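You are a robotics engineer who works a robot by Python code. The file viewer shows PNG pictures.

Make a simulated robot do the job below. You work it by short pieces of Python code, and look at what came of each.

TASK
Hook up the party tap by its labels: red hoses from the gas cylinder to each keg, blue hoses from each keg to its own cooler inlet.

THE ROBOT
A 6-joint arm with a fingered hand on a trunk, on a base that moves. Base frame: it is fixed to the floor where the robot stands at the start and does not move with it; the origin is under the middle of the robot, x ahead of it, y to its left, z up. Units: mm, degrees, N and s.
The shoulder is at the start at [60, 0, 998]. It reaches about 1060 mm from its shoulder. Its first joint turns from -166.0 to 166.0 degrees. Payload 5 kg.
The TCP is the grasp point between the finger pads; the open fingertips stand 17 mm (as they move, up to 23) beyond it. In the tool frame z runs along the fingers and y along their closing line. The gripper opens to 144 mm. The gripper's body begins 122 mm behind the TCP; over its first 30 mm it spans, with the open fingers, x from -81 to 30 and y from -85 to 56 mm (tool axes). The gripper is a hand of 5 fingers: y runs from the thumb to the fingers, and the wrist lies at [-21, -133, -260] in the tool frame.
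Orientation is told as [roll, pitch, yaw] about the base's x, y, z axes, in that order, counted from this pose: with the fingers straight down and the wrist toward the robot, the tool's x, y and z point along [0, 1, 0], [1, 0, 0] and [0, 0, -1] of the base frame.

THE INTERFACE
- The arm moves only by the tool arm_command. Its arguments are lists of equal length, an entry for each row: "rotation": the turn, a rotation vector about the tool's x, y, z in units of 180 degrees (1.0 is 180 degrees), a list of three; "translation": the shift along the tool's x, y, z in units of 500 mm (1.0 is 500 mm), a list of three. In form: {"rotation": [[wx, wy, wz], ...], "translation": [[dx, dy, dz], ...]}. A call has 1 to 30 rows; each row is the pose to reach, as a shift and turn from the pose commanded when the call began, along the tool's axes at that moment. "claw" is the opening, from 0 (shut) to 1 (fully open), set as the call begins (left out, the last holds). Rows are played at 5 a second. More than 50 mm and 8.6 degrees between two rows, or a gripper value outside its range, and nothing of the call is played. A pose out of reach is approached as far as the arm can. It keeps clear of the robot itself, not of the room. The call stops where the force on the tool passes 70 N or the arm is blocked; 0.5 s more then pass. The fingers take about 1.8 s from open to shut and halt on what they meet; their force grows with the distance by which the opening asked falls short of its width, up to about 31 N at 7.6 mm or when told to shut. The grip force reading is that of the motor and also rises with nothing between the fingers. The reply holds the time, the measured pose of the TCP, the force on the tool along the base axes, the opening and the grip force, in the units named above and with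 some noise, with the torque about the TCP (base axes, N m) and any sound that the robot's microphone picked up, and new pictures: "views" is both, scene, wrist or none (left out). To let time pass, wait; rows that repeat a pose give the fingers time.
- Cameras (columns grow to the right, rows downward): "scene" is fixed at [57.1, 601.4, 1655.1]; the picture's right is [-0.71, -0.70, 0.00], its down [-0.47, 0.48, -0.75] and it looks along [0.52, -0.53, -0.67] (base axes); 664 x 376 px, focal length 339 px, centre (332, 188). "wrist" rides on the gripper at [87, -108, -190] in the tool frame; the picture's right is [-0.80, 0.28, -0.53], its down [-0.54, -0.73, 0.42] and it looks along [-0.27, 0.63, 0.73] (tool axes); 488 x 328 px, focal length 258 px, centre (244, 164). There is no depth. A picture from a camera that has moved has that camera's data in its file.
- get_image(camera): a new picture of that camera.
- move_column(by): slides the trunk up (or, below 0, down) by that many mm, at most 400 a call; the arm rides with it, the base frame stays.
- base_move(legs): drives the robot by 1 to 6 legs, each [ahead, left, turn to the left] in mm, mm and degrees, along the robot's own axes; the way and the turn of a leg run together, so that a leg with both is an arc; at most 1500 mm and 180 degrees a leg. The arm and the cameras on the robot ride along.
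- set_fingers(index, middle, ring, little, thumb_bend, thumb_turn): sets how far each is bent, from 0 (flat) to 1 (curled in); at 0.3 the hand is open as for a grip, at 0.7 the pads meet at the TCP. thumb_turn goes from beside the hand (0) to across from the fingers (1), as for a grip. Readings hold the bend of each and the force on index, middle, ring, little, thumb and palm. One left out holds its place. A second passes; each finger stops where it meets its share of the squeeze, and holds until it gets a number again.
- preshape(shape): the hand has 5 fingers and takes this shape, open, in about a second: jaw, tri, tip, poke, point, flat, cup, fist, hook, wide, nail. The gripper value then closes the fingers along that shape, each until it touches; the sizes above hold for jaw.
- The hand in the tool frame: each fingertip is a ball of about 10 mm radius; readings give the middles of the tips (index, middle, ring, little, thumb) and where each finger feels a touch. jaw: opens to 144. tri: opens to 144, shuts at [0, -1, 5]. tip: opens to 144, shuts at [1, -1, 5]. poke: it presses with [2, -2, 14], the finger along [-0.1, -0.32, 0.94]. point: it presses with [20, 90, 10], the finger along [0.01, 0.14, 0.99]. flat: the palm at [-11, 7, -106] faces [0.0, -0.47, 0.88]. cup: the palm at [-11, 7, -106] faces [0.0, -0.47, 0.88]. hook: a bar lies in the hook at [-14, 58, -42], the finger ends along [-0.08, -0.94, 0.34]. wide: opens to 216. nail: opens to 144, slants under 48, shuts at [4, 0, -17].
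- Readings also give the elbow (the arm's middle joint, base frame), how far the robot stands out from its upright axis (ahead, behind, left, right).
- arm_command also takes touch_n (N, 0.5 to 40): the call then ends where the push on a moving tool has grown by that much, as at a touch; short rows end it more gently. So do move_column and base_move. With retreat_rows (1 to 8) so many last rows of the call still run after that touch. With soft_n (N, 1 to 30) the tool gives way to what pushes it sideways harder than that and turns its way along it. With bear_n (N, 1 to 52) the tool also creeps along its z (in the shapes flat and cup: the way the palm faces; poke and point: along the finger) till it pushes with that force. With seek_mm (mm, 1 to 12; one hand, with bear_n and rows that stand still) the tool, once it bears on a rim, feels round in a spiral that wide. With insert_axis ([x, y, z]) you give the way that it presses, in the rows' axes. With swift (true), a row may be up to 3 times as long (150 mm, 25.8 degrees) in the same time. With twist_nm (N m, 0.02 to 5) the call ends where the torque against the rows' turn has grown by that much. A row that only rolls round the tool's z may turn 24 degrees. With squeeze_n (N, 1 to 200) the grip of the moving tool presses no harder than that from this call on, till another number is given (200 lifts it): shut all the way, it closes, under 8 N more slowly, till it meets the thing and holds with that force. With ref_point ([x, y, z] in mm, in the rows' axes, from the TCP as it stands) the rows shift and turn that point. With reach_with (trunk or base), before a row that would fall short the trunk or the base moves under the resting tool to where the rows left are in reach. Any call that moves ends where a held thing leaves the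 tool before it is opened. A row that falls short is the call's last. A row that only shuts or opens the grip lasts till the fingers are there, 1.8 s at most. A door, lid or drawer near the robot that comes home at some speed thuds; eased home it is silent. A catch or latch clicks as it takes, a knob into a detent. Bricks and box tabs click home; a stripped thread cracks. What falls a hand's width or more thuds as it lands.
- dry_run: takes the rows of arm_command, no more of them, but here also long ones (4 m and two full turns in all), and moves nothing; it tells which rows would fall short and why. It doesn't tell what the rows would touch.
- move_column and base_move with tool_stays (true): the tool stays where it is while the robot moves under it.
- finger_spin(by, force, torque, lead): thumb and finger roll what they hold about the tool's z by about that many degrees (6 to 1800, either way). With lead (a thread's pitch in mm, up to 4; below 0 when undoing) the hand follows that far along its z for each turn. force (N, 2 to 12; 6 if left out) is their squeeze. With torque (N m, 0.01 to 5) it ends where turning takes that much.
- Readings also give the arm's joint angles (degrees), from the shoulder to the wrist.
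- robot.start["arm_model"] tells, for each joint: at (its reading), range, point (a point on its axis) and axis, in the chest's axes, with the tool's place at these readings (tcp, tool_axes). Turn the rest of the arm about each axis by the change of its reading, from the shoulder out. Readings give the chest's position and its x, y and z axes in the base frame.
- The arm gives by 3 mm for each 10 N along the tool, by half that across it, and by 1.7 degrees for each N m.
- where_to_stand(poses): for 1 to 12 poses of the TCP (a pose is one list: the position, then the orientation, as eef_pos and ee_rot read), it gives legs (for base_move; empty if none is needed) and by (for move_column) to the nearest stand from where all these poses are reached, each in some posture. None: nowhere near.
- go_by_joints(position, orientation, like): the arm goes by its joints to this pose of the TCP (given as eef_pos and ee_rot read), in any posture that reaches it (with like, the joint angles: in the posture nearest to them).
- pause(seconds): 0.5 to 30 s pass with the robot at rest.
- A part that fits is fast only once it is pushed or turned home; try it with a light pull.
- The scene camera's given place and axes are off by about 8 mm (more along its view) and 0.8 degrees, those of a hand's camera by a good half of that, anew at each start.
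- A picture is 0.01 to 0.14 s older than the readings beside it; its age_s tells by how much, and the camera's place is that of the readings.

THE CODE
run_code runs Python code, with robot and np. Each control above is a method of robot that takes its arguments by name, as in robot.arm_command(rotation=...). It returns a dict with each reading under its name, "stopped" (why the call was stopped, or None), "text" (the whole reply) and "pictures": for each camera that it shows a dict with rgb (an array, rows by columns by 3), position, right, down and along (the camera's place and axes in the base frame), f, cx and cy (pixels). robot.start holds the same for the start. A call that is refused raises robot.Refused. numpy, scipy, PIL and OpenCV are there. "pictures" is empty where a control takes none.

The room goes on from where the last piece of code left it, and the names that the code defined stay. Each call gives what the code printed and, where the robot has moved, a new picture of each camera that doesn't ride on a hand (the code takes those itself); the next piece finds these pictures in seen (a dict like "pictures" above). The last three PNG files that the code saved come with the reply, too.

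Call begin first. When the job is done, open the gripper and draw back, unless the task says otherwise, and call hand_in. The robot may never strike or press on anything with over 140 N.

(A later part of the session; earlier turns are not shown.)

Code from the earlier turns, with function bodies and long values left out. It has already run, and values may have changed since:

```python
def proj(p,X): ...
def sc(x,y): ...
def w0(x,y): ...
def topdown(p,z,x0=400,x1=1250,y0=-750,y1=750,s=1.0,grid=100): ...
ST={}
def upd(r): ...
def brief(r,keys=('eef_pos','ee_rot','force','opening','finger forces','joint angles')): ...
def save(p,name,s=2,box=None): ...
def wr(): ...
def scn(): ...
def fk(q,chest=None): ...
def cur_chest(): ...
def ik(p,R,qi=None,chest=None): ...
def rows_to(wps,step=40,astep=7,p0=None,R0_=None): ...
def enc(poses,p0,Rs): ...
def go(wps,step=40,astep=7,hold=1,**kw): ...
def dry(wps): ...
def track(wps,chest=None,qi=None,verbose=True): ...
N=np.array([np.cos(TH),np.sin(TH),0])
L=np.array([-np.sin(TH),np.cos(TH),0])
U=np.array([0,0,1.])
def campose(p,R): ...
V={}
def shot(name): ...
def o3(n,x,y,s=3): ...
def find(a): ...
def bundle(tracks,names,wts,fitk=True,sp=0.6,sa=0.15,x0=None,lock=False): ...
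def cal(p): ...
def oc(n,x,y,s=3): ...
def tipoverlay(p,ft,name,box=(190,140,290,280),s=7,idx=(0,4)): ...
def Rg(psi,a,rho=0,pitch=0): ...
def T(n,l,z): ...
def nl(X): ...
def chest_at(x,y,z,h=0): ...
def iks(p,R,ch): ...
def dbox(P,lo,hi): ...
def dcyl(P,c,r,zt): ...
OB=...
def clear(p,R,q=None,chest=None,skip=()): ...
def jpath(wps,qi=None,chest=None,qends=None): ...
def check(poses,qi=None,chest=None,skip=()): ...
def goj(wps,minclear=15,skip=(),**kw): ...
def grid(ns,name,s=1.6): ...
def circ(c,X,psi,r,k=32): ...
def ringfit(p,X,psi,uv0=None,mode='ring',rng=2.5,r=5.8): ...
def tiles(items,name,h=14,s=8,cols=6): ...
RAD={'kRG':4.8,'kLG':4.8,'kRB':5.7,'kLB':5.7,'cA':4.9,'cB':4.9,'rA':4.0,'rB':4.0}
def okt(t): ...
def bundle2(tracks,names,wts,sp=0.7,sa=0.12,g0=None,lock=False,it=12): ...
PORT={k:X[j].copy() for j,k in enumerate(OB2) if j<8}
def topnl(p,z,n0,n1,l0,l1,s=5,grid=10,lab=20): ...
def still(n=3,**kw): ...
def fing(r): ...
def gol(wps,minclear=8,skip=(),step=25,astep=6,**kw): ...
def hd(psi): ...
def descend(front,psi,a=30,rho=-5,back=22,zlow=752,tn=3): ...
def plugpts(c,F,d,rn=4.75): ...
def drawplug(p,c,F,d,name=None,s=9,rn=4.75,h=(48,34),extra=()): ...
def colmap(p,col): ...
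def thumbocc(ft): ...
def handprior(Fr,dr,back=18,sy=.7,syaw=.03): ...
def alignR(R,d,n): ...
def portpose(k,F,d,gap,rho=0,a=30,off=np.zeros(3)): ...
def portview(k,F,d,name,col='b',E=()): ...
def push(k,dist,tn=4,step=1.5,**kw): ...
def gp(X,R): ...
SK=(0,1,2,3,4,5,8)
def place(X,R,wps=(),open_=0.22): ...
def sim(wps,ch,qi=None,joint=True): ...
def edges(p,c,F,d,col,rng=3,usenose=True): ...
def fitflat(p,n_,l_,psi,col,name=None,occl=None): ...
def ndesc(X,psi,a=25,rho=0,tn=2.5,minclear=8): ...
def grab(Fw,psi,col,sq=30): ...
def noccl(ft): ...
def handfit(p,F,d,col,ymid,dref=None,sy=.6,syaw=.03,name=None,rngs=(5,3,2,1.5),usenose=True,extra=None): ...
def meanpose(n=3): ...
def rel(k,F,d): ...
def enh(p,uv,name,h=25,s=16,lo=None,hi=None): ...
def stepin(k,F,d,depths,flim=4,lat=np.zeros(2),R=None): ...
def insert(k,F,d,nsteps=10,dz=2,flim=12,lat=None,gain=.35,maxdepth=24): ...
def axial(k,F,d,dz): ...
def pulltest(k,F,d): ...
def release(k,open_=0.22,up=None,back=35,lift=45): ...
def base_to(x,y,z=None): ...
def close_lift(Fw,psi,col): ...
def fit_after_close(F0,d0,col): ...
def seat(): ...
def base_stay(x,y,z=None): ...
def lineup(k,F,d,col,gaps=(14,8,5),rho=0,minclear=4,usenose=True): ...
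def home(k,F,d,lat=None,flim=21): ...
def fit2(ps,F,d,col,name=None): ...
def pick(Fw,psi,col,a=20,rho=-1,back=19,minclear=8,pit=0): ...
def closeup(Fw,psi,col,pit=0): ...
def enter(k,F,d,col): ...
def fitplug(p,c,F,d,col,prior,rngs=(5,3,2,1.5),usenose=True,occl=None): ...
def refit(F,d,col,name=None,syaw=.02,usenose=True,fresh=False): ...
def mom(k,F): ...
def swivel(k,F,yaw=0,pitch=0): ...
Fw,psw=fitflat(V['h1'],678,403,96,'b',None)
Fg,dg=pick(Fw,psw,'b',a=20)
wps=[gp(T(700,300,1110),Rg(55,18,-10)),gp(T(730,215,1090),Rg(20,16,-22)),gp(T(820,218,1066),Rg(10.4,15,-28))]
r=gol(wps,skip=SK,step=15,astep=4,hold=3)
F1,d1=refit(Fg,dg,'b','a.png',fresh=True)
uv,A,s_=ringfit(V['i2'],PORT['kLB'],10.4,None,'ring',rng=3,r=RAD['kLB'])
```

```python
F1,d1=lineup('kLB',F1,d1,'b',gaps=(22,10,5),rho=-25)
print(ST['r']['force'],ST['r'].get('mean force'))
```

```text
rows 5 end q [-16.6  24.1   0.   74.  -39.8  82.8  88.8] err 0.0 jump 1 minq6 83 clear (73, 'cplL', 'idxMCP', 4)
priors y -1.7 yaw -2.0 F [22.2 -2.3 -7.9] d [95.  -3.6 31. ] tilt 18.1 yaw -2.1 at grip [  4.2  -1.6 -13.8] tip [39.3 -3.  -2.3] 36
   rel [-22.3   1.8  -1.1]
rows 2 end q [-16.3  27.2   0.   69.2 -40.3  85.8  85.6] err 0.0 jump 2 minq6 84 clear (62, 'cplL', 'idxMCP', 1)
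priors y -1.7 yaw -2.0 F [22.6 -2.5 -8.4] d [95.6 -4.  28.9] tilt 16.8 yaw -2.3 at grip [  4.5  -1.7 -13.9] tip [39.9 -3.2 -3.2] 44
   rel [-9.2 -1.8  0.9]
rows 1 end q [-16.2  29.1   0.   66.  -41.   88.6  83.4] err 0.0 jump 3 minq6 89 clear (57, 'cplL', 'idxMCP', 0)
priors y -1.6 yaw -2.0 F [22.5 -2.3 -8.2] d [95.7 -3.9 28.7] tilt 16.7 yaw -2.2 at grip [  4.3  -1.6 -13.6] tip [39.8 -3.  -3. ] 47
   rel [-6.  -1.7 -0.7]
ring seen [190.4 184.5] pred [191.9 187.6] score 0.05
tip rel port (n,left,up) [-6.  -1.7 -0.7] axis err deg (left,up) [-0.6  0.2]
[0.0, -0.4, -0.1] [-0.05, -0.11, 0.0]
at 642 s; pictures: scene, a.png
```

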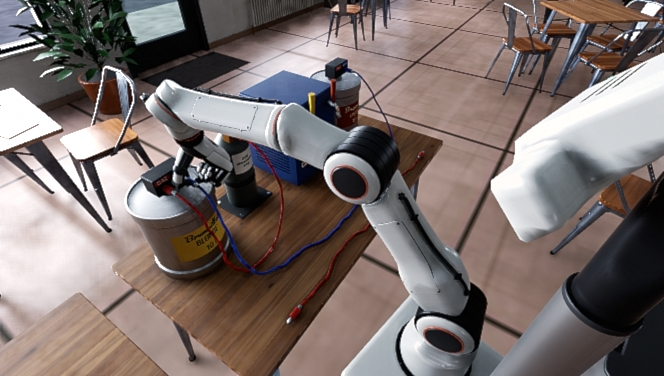

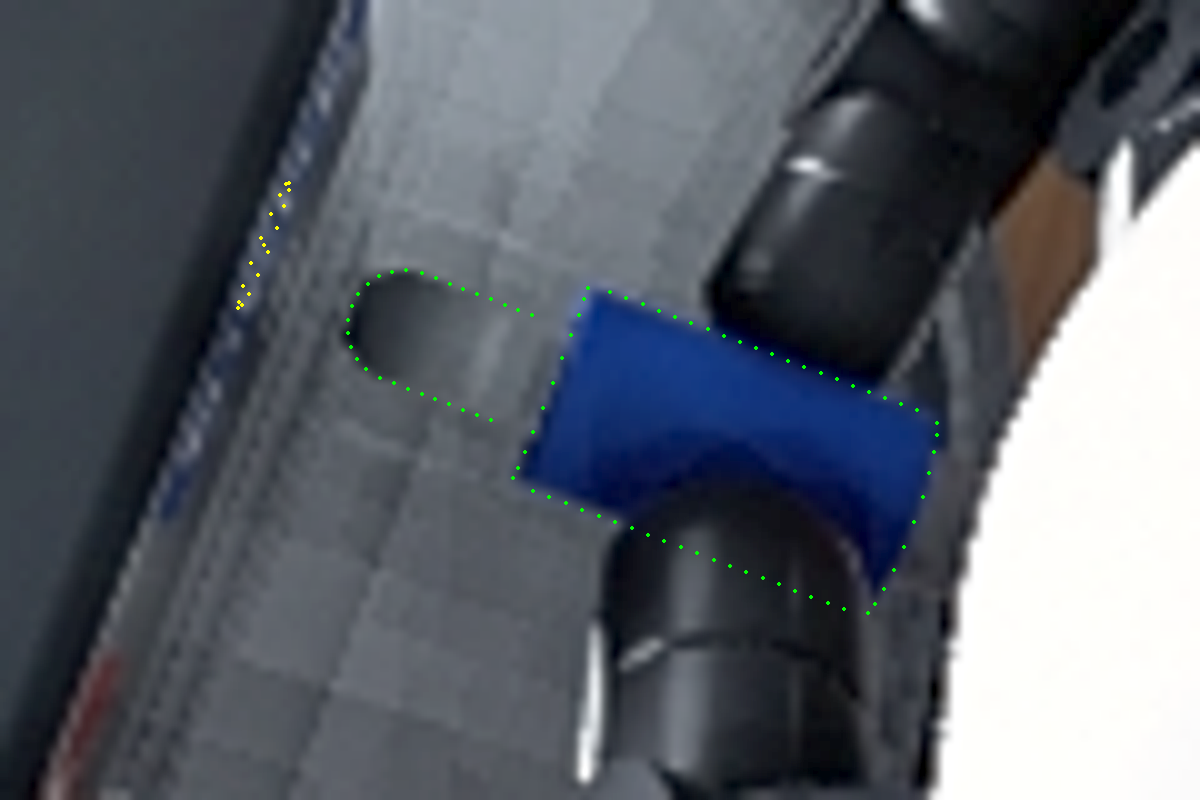

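```python
r=enter('kLB',F1,d1,'b');print(mom('kLB',F1)*100);save(V['pv'],'a.png',2.5)
```

```text
tip [-2.1  0.2  0.9] F [ 0.1  0.4 -0.4] open 10.1 ff 12.2 12.0 [5.1, 13.5, -16.6] [3.9, -18.1, -18.2]  
tip [-0.8  1.1  0.8] F [ 0.4 -0.2 -0.3] open 10.1 ff 12.1 12.1 [5.1, 13.5, -16.6] [3.9, -18.1, -18.2]  
tip [1.1 1.1 1.2] F [ 0.6 -0.1 -0.4] open 10.1 ff 11.6 11.5 [4.0, 13.4, -15.1] [3.9, -18.1, -18.2]  
tip [ 2.  -1.   1.3] F [ 0.1 -0.1 -0. ] open 10.1 ff 11.6 11.5 [4.0, 13.4, -15.1] [3.9, -18.1, -18.2]  
tip [ 4.2 -0.5  1.1] F [-0.6 -0.1 -0.7] open 10.1 ff 11.8 11.1 [4.0, 13.4, -15.1] [3.9, -18.1, -18.2]  
tip [ 5.2 -0.1  1.2] F [-1.4 -0.1 -1.2] open 10.5 ff 14.5 13.3 [4.5, 13.9, -16.0] [3.9, -18.1, -18.2]  
tip [7.1 1.2 0.7] F [-1.5 -1.9 -2.7] open 9.6 ff 28.7 27.3 [4.5, 13.9, -16.0] [3.5, -17.6, -18.6]  
tip [8.8 0.  0. ] F [-2.2 -0.  -0.2] open 10.9 ff 15.6 15.4 [3.9, 14.2, -15.9] [3.7, -16.6, -18.2]  
ring seen [209.7 193.9] pred [208.7 193.4] score 0.16
tip rel port (n,left,up) [8.8 0.  0. ] axis err deg (left,up) [-0.6  0.2]
[-0.4 -4.4  4.1]
at 652 s; pictures: scene, b.png, a.png
```

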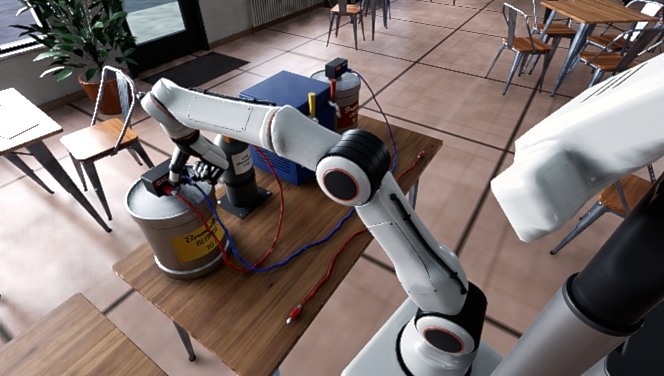

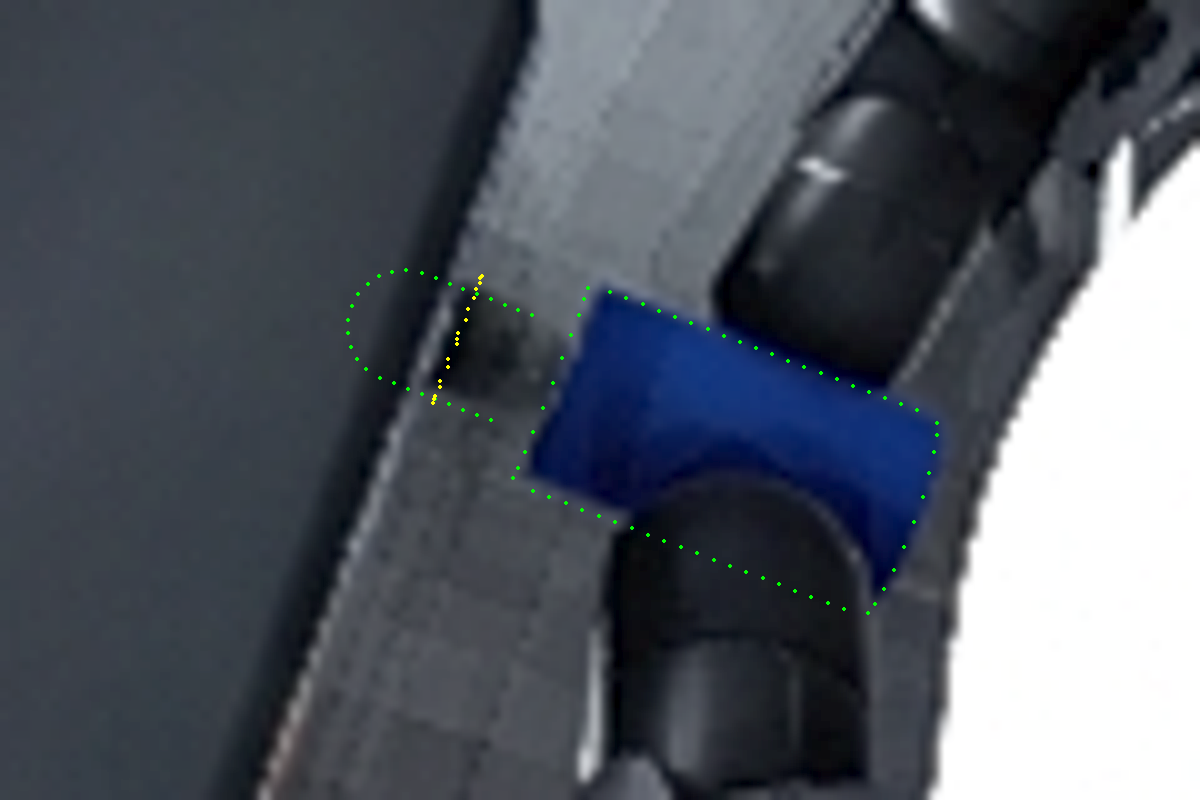

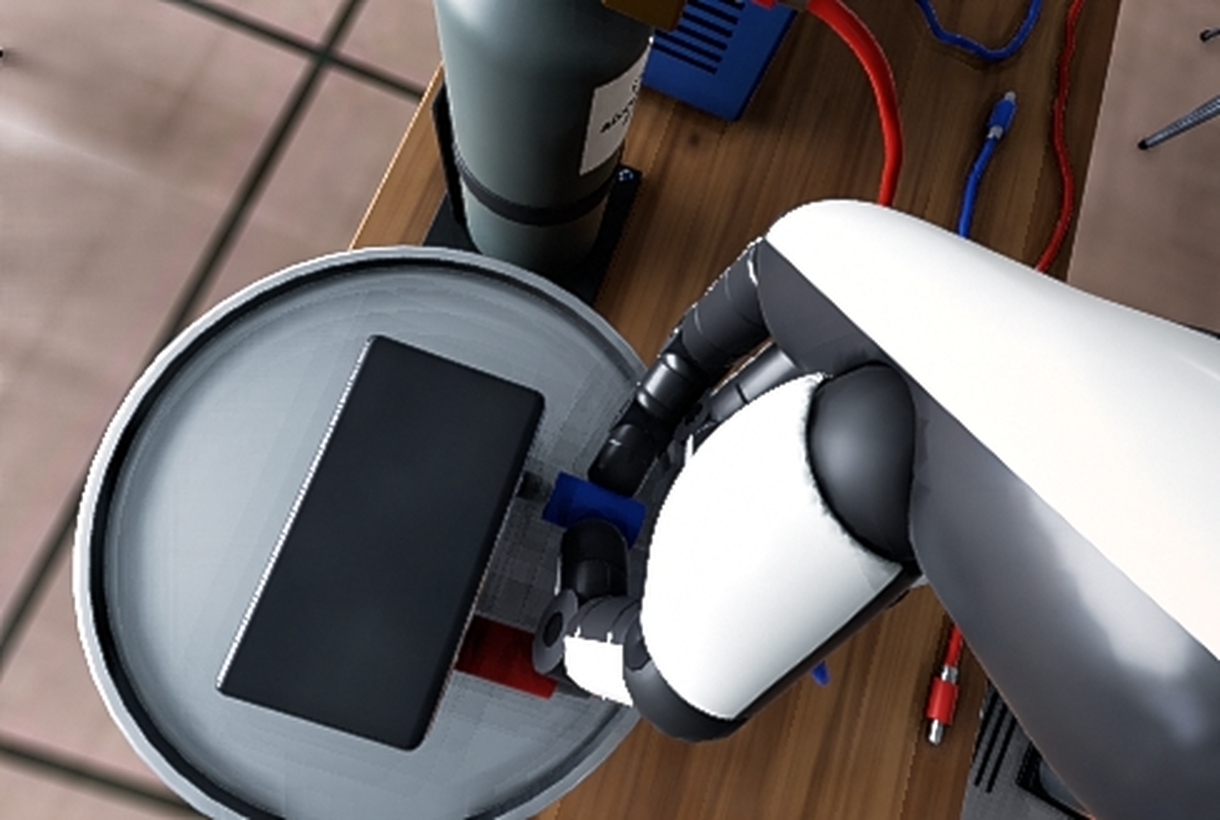

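```python
import inspect
print(rel('kLB',F1,d1))
r=insert('kLB',F1,d1,14,dz=1.6,flim=21,gain=.4)
print('snap' in r['text'])
portview('kLB',F1,d1,'a.png','b')
```

```text
[8.8 0.  0. ]
tip [11.4 -0.1 -0.3] F [ 1.7 -1.2 -0.8] open 10.8 ff 27.3 27.7 [6.1, 14.4, -15.9] [3.1, -16.6, -19.3]  
tip [11.9  0.4  0.1] F [-0.4 -0.   0.9] open 11.0 ff 24.5 25.4 [8.2, 13.7, -15.6] [3.4, -17.1, -19.0]  
tip [13.2 -0.2 -0.6] F [-3.9  0.6 -0. ] open 10.9 ff 25.6 26.6 [6.0, 13.7, -15.9] [2.2, -16.9, -18.5]  
tip [13.  -1.5 -1.4] F [-5.7  1.1  0.2] open 10.9 ff 25.9 26.5 [6.0, 13.7, -15.9] [2.2, -16.9, -18.5]  
tip [14.3 -1.1  0.5] F [-8.2  0.   0.1] open 11.3 ff 27.9 28.0 [3.4, 13.6, -17.2] [2.2, -16.9, -18.5]  
tip [14.6 -1.1  0.5] F [-10.6  -0.3  -0.4] open 11.4 ff 28.1 27.6 [3.4, 13.6, -17.2] [2.2, -16.9, -18.5]  
tip [16.4 -0.9  0.2] F [-14.7  -0.3  -0. ] open 11.5 ff 28.3 27.8 [3.4, 13.6, -17.2] [2.2, -16.9, -18.5]  
tip [19.2 -0.2 -0.5] F [-17.5  -0.2   0.1] open 11.5 ff 28.3 28.0 [3.4, 13.6, -17.2] [2.2, -16.9, -18.5]  
tip [20.3 -2.2  0.4] F [-11.6  -1.1  -0.8] open 10.5 ff 27.0 26.2 [4.4, 13.9, -16.0] [1.1, -16.8, -19.1]  ['heard: snap']
True
ring seen [222.7 198.5] pred [222.1 200.6] score 0.06
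tip rel port (n,left,up) [20.3 -2.2  0.4] axis err deg (left,up) [-0.9  0.3]
at 662 s; pictures: scene, a.png
```

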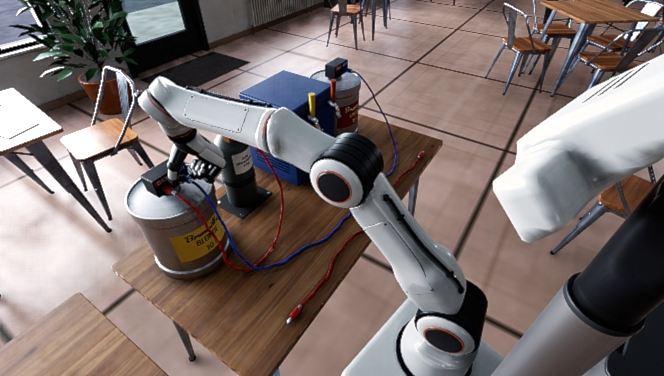

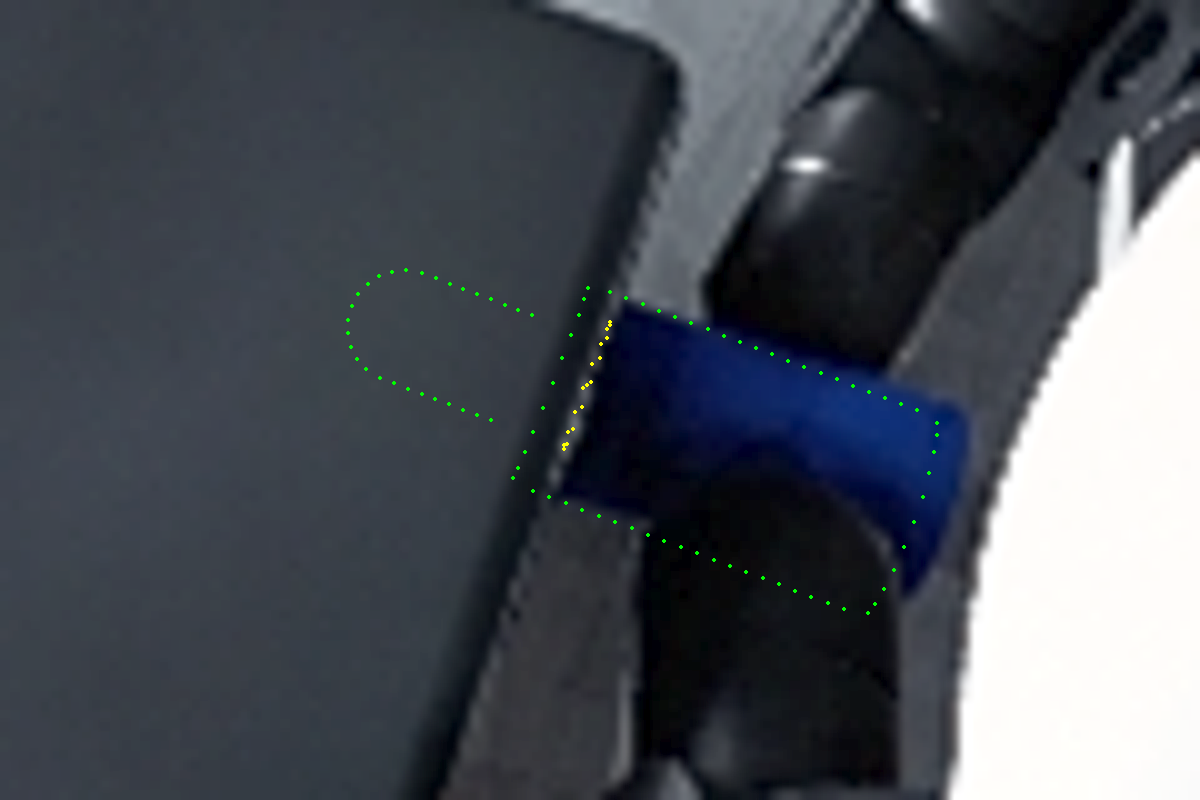

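```python
ok=pulltest('kLB',F1,d1)
if ok:
    c25,s25=np.cos(np.radians(25)),np.sin(np.radians(25))
    release('kLB',up=c25*U-s25*L)
    r=gol([(ST['p']-N*80+U*10,ST['R'])],skip=SK,step=12,touch_n=8,minclear=0);brief(r)
    p=shot('w');save(p['rgb'],'a.png',2) if 'rgb' in inspect.signature(save).parameters else None
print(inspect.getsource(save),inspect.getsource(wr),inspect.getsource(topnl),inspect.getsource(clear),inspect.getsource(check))
```

```text
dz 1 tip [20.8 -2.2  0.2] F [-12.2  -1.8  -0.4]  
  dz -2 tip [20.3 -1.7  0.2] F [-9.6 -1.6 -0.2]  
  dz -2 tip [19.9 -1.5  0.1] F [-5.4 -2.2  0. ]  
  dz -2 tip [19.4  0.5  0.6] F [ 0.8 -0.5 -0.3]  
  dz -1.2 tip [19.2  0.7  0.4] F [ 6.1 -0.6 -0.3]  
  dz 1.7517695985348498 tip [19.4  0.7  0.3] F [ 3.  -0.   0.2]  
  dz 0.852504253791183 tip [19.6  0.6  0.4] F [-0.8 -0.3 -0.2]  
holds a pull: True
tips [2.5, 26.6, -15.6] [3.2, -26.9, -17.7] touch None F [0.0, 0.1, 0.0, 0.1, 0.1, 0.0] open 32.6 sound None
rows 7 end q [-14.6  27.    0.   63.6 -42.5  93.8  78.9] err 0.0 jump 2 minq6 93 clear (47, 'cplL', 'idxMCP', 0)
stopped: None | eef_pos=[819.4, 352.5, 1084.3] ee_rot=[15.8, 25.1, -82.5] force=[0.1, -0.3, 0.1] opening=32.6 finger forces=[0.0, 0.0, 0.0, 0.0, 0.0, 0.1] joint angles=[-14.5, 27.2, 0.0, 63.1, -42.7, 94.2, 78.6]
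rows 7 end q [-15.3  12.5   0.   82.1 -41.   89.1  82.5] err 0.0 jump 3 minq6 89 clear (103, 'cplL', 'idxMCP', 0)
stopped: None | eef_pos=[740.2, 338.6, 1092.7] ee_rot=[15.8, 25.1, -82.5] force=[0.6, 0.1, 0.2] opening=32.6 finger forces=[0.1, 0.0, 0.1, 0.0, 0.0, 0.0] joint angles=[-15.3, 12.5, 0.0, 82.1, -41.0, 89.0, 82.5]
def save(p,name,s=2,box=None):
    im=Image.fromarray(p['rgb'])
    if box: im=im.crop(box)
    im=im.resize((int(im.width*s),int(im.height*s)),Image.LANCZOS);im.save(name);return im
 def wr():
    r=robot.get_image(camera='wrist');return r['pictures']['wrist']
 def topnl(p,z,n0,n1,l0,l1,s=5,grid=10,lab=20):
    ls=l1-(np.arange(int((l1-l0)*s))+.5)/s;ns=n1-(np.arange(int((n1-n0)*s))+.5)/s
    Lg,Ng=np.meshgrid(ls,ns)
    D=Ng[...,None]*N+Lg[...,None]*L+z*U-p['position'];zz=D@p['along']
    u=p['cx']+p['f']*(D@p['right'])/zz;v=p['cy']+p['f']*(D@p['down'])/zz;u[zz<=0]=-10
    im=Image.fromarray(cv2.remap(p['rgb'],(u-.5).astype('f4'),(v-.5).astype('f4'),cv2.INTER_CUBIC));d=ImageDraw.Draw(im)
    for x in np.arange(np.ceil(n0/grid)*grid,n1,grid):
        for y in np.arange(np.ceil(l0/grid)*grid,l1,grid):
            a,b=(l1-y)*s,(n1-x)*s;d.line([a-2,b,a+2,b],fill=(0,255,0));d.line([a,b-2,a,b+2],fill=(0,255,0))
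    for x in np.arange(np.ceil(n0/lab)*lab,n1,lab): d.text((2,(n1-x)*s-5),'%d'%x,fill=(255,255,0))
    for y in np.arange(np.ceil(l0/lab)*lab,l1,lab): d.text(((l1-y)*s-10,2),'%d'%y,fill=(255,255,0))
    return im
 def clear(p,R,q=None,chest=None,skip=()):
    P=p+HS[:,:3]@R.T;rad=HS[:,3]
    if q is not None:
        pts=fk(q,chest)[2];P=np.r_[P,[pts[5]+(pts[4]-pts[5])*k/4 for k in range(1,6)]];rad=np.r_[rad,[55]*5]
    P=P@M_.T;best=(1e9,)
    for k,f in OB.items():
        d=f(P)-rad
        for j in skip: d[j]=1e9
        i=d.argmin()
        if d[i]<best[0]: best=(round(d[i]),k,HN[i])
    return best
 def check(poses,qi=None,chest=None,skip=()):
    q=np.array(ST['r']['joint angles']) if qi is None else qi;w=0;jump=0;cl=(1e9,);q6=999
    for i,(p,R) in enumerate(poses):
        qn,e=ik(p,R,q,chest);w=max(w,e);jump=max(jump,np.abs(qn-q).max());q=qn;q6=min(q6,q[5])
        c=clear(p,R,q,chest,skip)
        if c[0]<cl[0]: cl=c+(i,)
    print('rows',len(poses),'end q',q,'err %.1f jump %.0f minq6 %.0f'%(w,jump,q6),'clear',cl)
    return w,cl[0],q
at 679 s; pictures: scene
```

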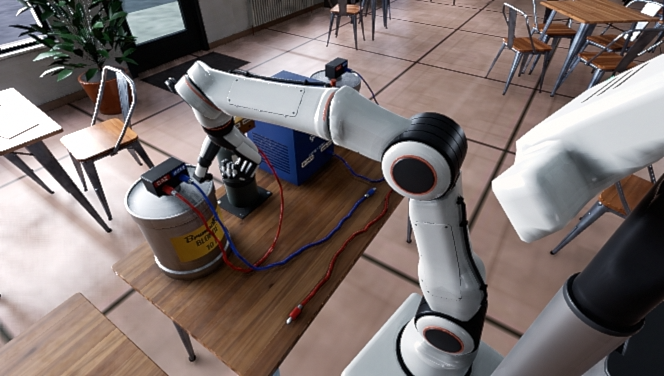

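```python
save(shot('w'),'a.png',2)
s_=scn()
topnl(s_,749.5,450,950,-880,480,s=1.1,grid=100,lab=100).save('b.png')
topnl(s_,749.5,450,850,-500,100,s=2.2,grid=50,lab=50).save('c.png')
print(ST['r']['chest position'],nl(ST['p']),ST['r']['joint angles'])
print(OB.keys())
```

```text
[79.4, 202.0, 1029.6] [ 787.8  204.9 1092.7] [-15.3, 12.5, 0.0, 82.1, -41.0, 89.0, 82.5]
dict_keys(['table', 'cooler', 'tapY', 'tapR', 'kegL', 'cplL', 'kegR', 'cplR', 'cyl', 'reg'])
at 679 s; pictures: a.png, b.png, c.png
```

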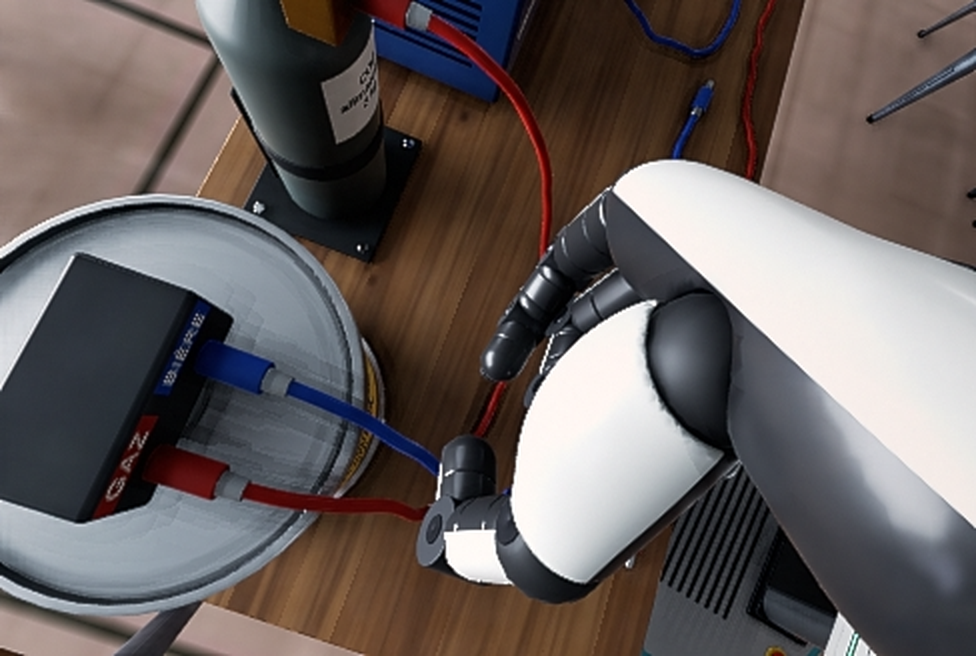

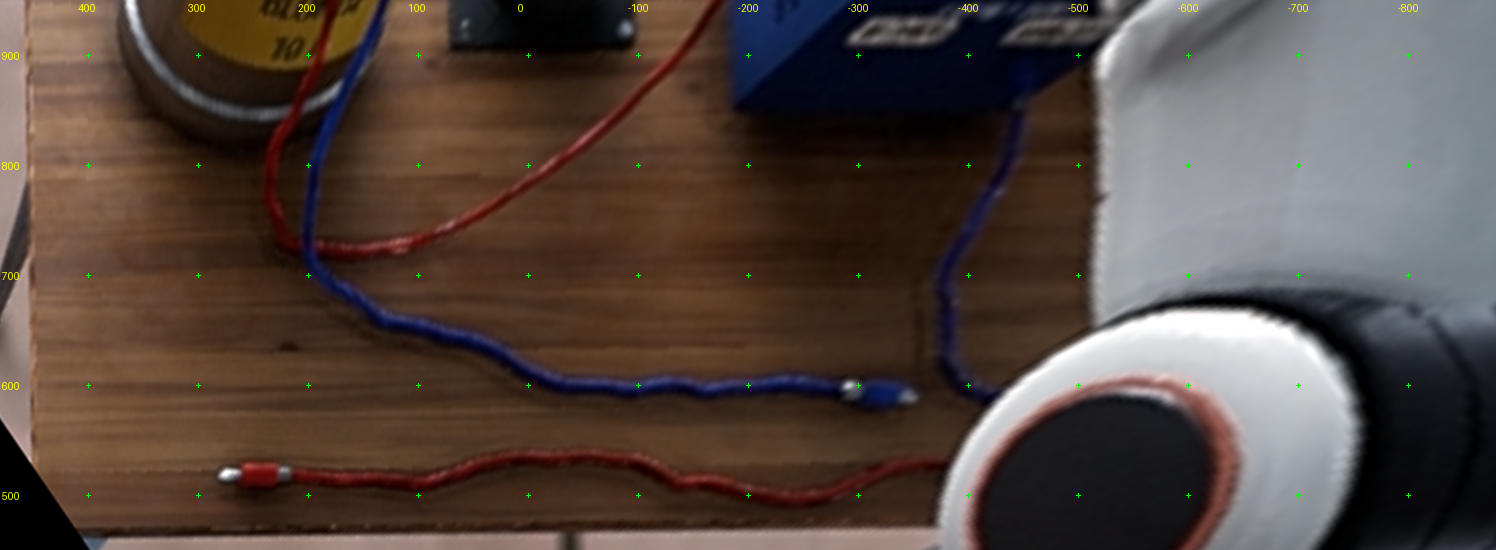

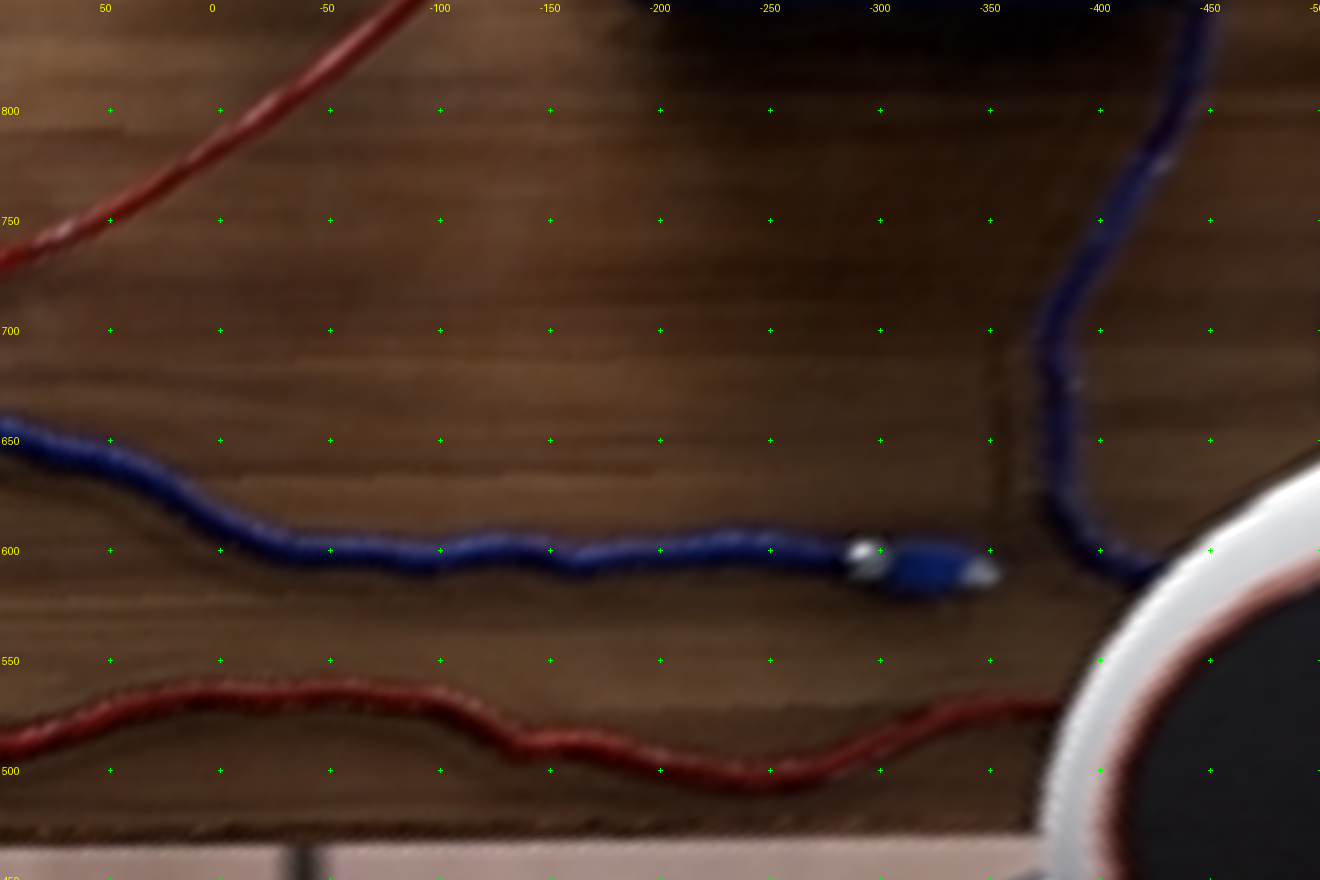

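```python
print([j['range'] for j in robot.start['arm_model']['joints']] if 'joints' in robot.start['arm_model'] else robot.start['arm_model'])
X=T(607,-318,749.5)
for bx,by,bz in [(90,0,830),(90,0,900),(130,-200,850),(130,-200,950),(160,-380,850),(80,200,850)]:
    for ps,a in [(-85,20),(95,-12),(95,0)]:
        ch=chest_at(bx,by,bz);p,R=gp(X,Rg(ps,a));q,e=iks(p,R,ch)
        print((bx,by,bz),ps,a,np.round(q),round(e,1),clear(p,R,q,ch,SK))
```

```text
{'at': [72.06, -1.73, 0.0, 81.58, 1.32, 106.14, -103.25], 'range': [[-164.0, 164.0], [-84.0, 118.0], [0.0, 0.0], [2.0, 147.0], [-164.0, 164.0], [-164.0, 164.0], [-172.0, 172.0]], 'point': [[60.0, 0.4, -171.4], [59.9, 0.5, 0.2], [58.9, 3.6, 106.3], [68.7, -26.3, 355.0], [106.4, -142.7, 416.7], [190.9, -403.9, 466.0], [233.0, -404.0, 410.1]], 'axis': [[0.0001, -0.0005, -1.0], [0.9514, 0.308, -0.0001], [0.0, 0.0, 0.0], [0.9514, 0.308, -0.0001], [0.3031, -0.9364, 0.1767], [0.9742, -0.1984, 0.1079], [0.6018, -0.0005, -0.7986]], 'slides': [False, False, False, False, False, False, False], 'tcp': [324.2, -382.8, 205.8], 'tool_axes': [[0.0, 1.0, -0.0006], [1.0, 0.0, 0.0], [0.0, -0.0006, -1.0]]}
(90, 0, 830) -85 20 [  8.  36.   0.  77. -69. 126. 132.] 0.0 (-16, 'tapY', 'wrist')
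(90, 0, 830) 95 -12 [ 28.   2.   0. 121.  23.  26. -67.] 0.0 (65, 'table', 'thenar')
(90, 0, 830) 95 0 [ 33.   6.   0. 116.  31.  40. -79.] 0.0 (66, 'table', 'thenar')
(90, 0, 900) -85 20 [  8.  41.   0.  80. -62. 115. 141.] 0.0 (-16, 'tapY', 'wrist')
(90, 0, 900) 95 -12 [ 28.   8.   0. 125.  45.  16. -86.] 0.0 (65, 'table', 'thenar')
(90, 0, 900) 95 0 [ 33.  12.   0. 120.  45.  32. -90.] 0.0 (66, 'table', 'thenar')
(130, -200, 850) -85 20 [-11.  31.   0.  87. -57. 126. 150.] 0.0 (-16, 'tapY', 'wrist')
(130, -200, 850) 95 -12 [ -1. -10.   0. 137. -30.  19.   9.] 0.0 (65, 'table', 'thenar')
(130, -200, 850) 95 0 [  8.  -9.   0. 136.  19.  21. -39.] 0.0 (66, 'table', 'thenar')
(130, -200, 950) -85 20 [-11.  39.   0.  90. -48. 110. 161.] 0.0 (-16, 'tapY', 'wrist')
(130, -200, 950) 95 -12 [  -1.    3.    0.  141. -109.    9.   95.] 0.0 (65, 'table', 'thenar')
(130, -200, 950) 95 0 [   8.    4.    0.  140.   90.    9. -104.] 0.0 (66, 'table', 'thenar')
(160, -380, 850) -85 20 [-27.  36.   0.  80. -51. 134. 160.] 0.0 (-16, 'tapY', 'wrist')
(160, -380, 850) 95 -12 [-32.  -6.   0. 133. -60.  39.  51.] 0.0 (65, 'table', 'thenar')
(160, -380, 850) 95 0 [-24. -10.   0. 136. -39.  24.  41.] 0.0 (66, 'table', 'thenar')
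(80, 200, 850) -85 20 [ 25.  50.   0.  57. -75. 123. 117.] 0.0 (-16, 'tapY', 'wrist')
(80, 200, 850) 95 -12 [ 46.  22.   0.  98.  30.  40. -94.] 0.0 (65, 'table', 'thenar')
(80, 200, 850) 95 0 [ 49.  28.   0.  88.  27.  56. -94.] 0.0 (66, 'table', 'thenar')
at 679 s; pictures: none, as the robot has not moved
```

```python
r=goj([gp(T(680,150,1080),Rg(30,15,-10))],skip=SK)
r=upd(robot.base_move(legs=[[10,-200,0]]));print(r['stopped'],r['chest position'],nl(ST['p']))
ch=chest_at(90,0,880)
sim([(ST['p']-U*150,ST['R']),gp(T(607,-318,830),Rg(95,0))],ch)
```

```text
rows 5 end q [-14.3  -8.3   0.  111.8 -45.8  69.3  72. ] err 0.0 jump 7 minq6 69 clear (165, 'kegL', 'idxMCP', 0)
None [87.6, 1.3, 1028.8] [ 655.1  -47.8 1062.4]
rows 19 end q [ 33.3   4.2   0.  113.7  26.2  43.8 -75. ] err 0.0 jump 9 minq6 44 clear (84, 'tapY', 'idxMCP', 8)
at 683 s; pictures: scene
```

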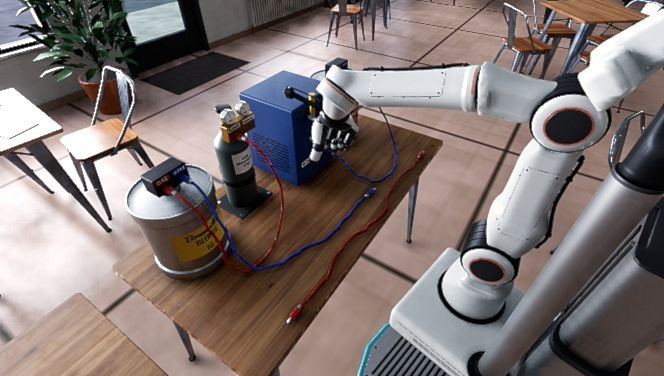

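```python
r=goj([gp(T(600,-120,1030),Rg(80,0,0))],skip=SK)
r=upd(robot.move_column(by=-150));print(r['stopped'],r['chest position'],nl(ST['p']))
r=goj([gp(T(607,-335,815),Rg(95,0,0))],skip=SK)
shot('h1');save(V['h1'],'a.png',2)
topnl(cal(V['h1']),749.5,520,700,-420,-220,s=5).save('b.png')
```

```text
rows 9 end q [  3.1 -17.6   0.  127.8 -17.5  38.5   2. ] err 0.0 jump 9 minq6 38 clear (151, 'tapY', 'idxMCP', 3)
None [87.9, 1.1, 881.1] [ 598.5 -123.5  863.6]
rows 11 end q [ 34.9   7.4   0.  112.4  28.6  43.2 -78.4] err 0.0 jump 9 minq6 39 clear (125, 'tapY', 'idxMCP', 4)
at 691 s; pictures: scene, a.png, b.png
```

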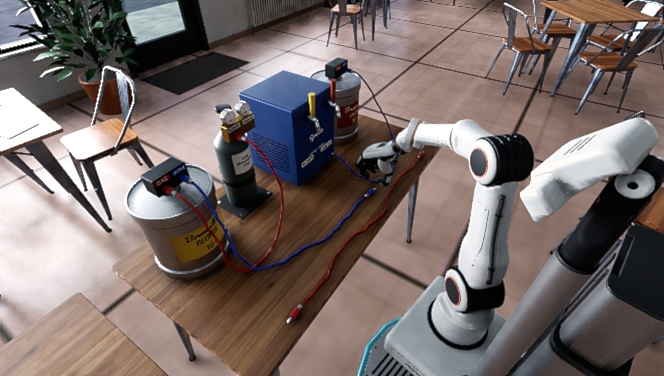

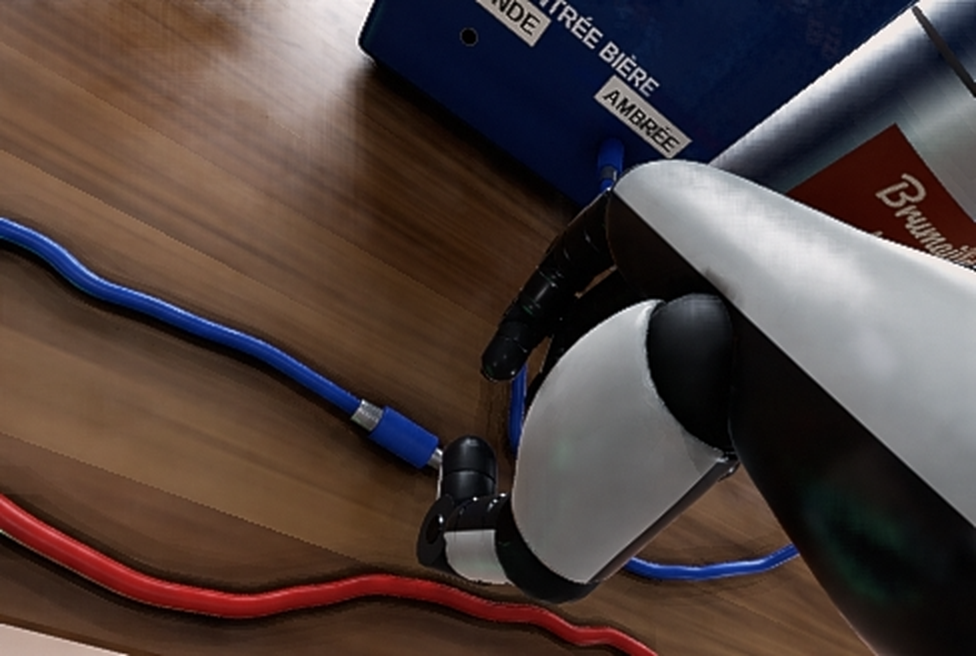

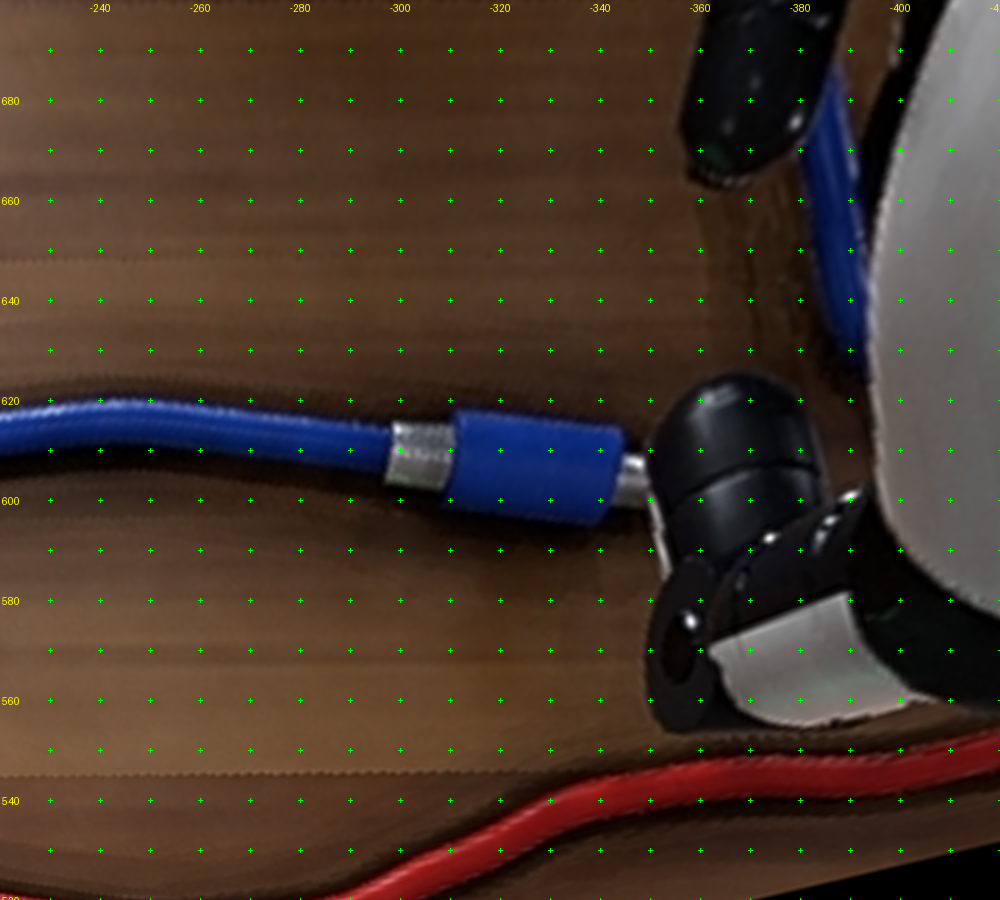

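```python
Fw,ps=fitflat(V['h1'],605,-342,-86,'b')
r=ndesc(Fw-18*hd(ps),ps+180,a=-6,rho=-3)
r=still(8,claw=0,squeeze_n=14);fing(r)
r=gol([(ST['p']+U*25,ST['R'])],skip=SK,step=6,minclear=0);fing(r)
save(shot('w'),'a.png',2)
q=sim([(ST['p'],ST['R']),gp(T(640,-250,775),Rg(125,-6,-3)),gp(T(680,-170,762),Rg(165,-6,-3))],cur_chest(),joint=False)
```

```text
front [ 604.4 -340.9  749.5] psi -87.1 77
rows 4 end q [ 29.7   7.    0.  117.2  22.7  31.2 -66.7] err 0.0 jump 3 minq6 31 clear (96, 'table', 'idxMCP', 3)
rows 4 end q [ 29.7   9.8   0.  119.   29.1  26.9 -71.3] err 0.0 jump 2 minq6 27 clear (64, 'table', 'idxMCP', 3)
tips [3.2, 25.8, -16.9] [3.2, -26.9, -17.7] touch [[8.6, 21.2, -5.4], None, None, None, None] F [0.7, 0.0, 0.0, 0.1, 0.0, 0.0] open 32.5 sound None
at [ 608.7 -322.6  752.6] want [ 606.6 -323.   746. ] stopped in row 12: the force on the tool changed by as much as was asked; the commanded pose now lies on the row's line, as far along as the tool got
tips [5.4, 13.3, -15.8] [3.1, -19.2, -17.8] touch [[5.6, 5.5, -14.5], None, None, None, [3.9, -11.1, -15.2]] F [11.1, 0.1, 0.1, 0.0, 10.4, 0.0] open 10.8 sound None
rows 3 end q [ 29.7   7.2   0.  117.3  23.6  31.  -67.4] err 0.0 jump 2 minq6 29 clear (79, 'table', 'idxMCP', 0)
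tips [5.4, 13.3, -15.8] [3.1, -19.2, -17.8] touch [[4.9, 5.8, -15.6], None, None, None, [3.7, -11.0, -15.3]] F [11.0, 0.0, 0.0, 0.0, 10.3, 0.0] open 10.8 sound None
rows 13 end q [  17.8   22.9    0.    98.2   19.6   72.6 -135.5] err 0.0 jump 8 minq6 34 clear (80, 'table', 'idxMCP', 12)
at 701 s; pictures: scene, a.png
```

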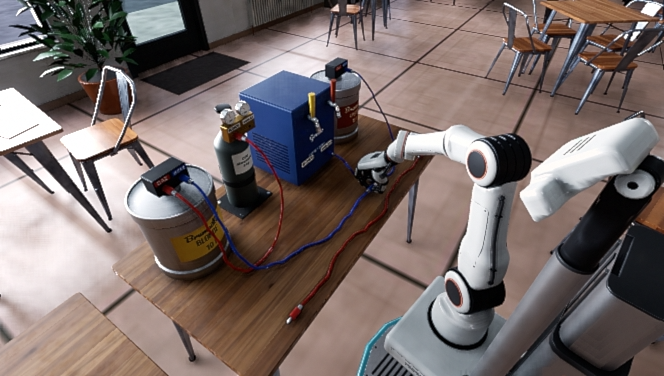

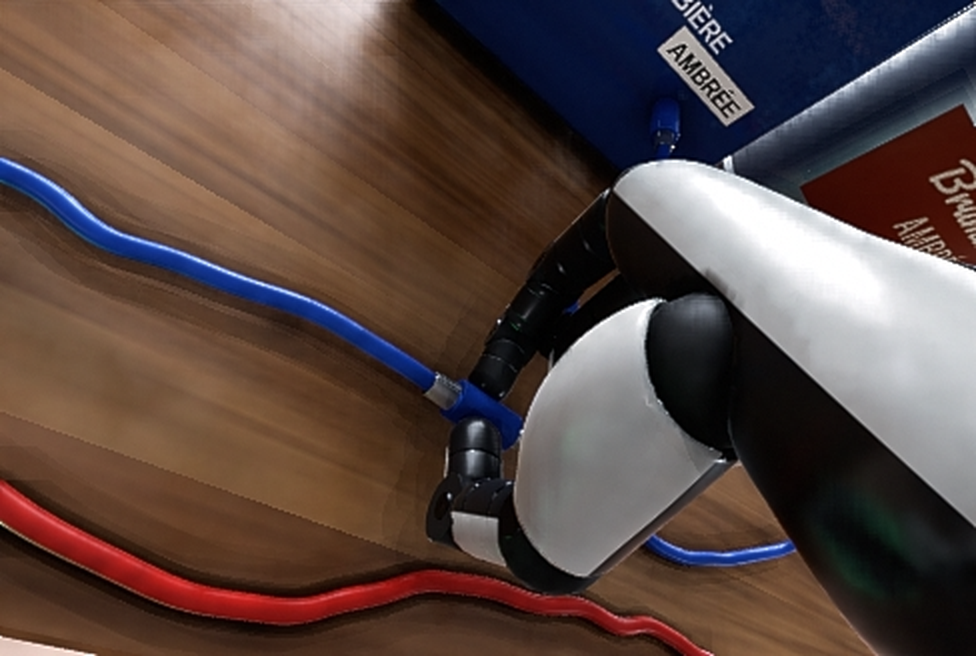

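```python
ch=cur_chest()
for ps_ in (-20,-40,-60):
    p,R=gp(T(705,-215,749.5),Rg(ps_,25));q,e=iks(p,R,ch);print(ps_,np.round(q),e,clear(p+U*10,R,q,ch,SK),clear(p+U*70,R,q,ch,SK))
r=place(T(705,-215,0),Rg(168,-6,-3),[gp(T(640,-275,772),Rg(120,-6,-3)),gp(T(680,-235,768),Rg(150,-6,-3))])
shot('h1');save(V['h1'],'a.png',2)
topnl(cal(V['h1']),749.5,600,800,-320,-100,s=4.5).save('b.png')
```

```text
-20 [ -9.  23.   0. 106. -72.  73. 137.] 2.905581726782481e-13 (49, 'table', 'litMCP') (108, 'tapY', 'cam')
-40 [ -9.  32.   0.  93. -69.  92. 138.] 3.6650124454008755e-13 (49, 'table', 'litMCP') (71, 'cooler', 'cam')
-60 [ -8.  41.   0.  77. -69. 112. 138.] 2.9585965149513705e-13 (36, 'cooler', 'cam') (36, 'cooler', 'cam')
rows 17 end q [  20.5   30.4    0.    86.9   14.9   80.1 -139.7] err 0.0 jump 7 minq6 34 clear (56, 'tapY', 'heel', 16)
rows 2 end q [  20.5   31.2    0.    87.7   15.9   78.5 -140.2] err 0.0 jump 1 minq6 79 clear (60, 'tapY', 'heel', 0)
down at [ 704.7 -215.4  752.8]
tips [2.5, 26.0, -14.6] [3.2, -27.9, -18.2] touch [[7.7, 21.7, -5.3], None, None, None, None] F [2.3, 0.1, 0.1, 0.0, 0.1, 0.1] open 32.6 sound None
rows 4 end q [  20.5   27.9    0.    85.1   12.7   84.3 -138.8] err 0.0 jump 1 minq6 80 clear (34, 'tapY', 'palm', 3)
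at 710 s; pictures: scene, a.png, b.png
```

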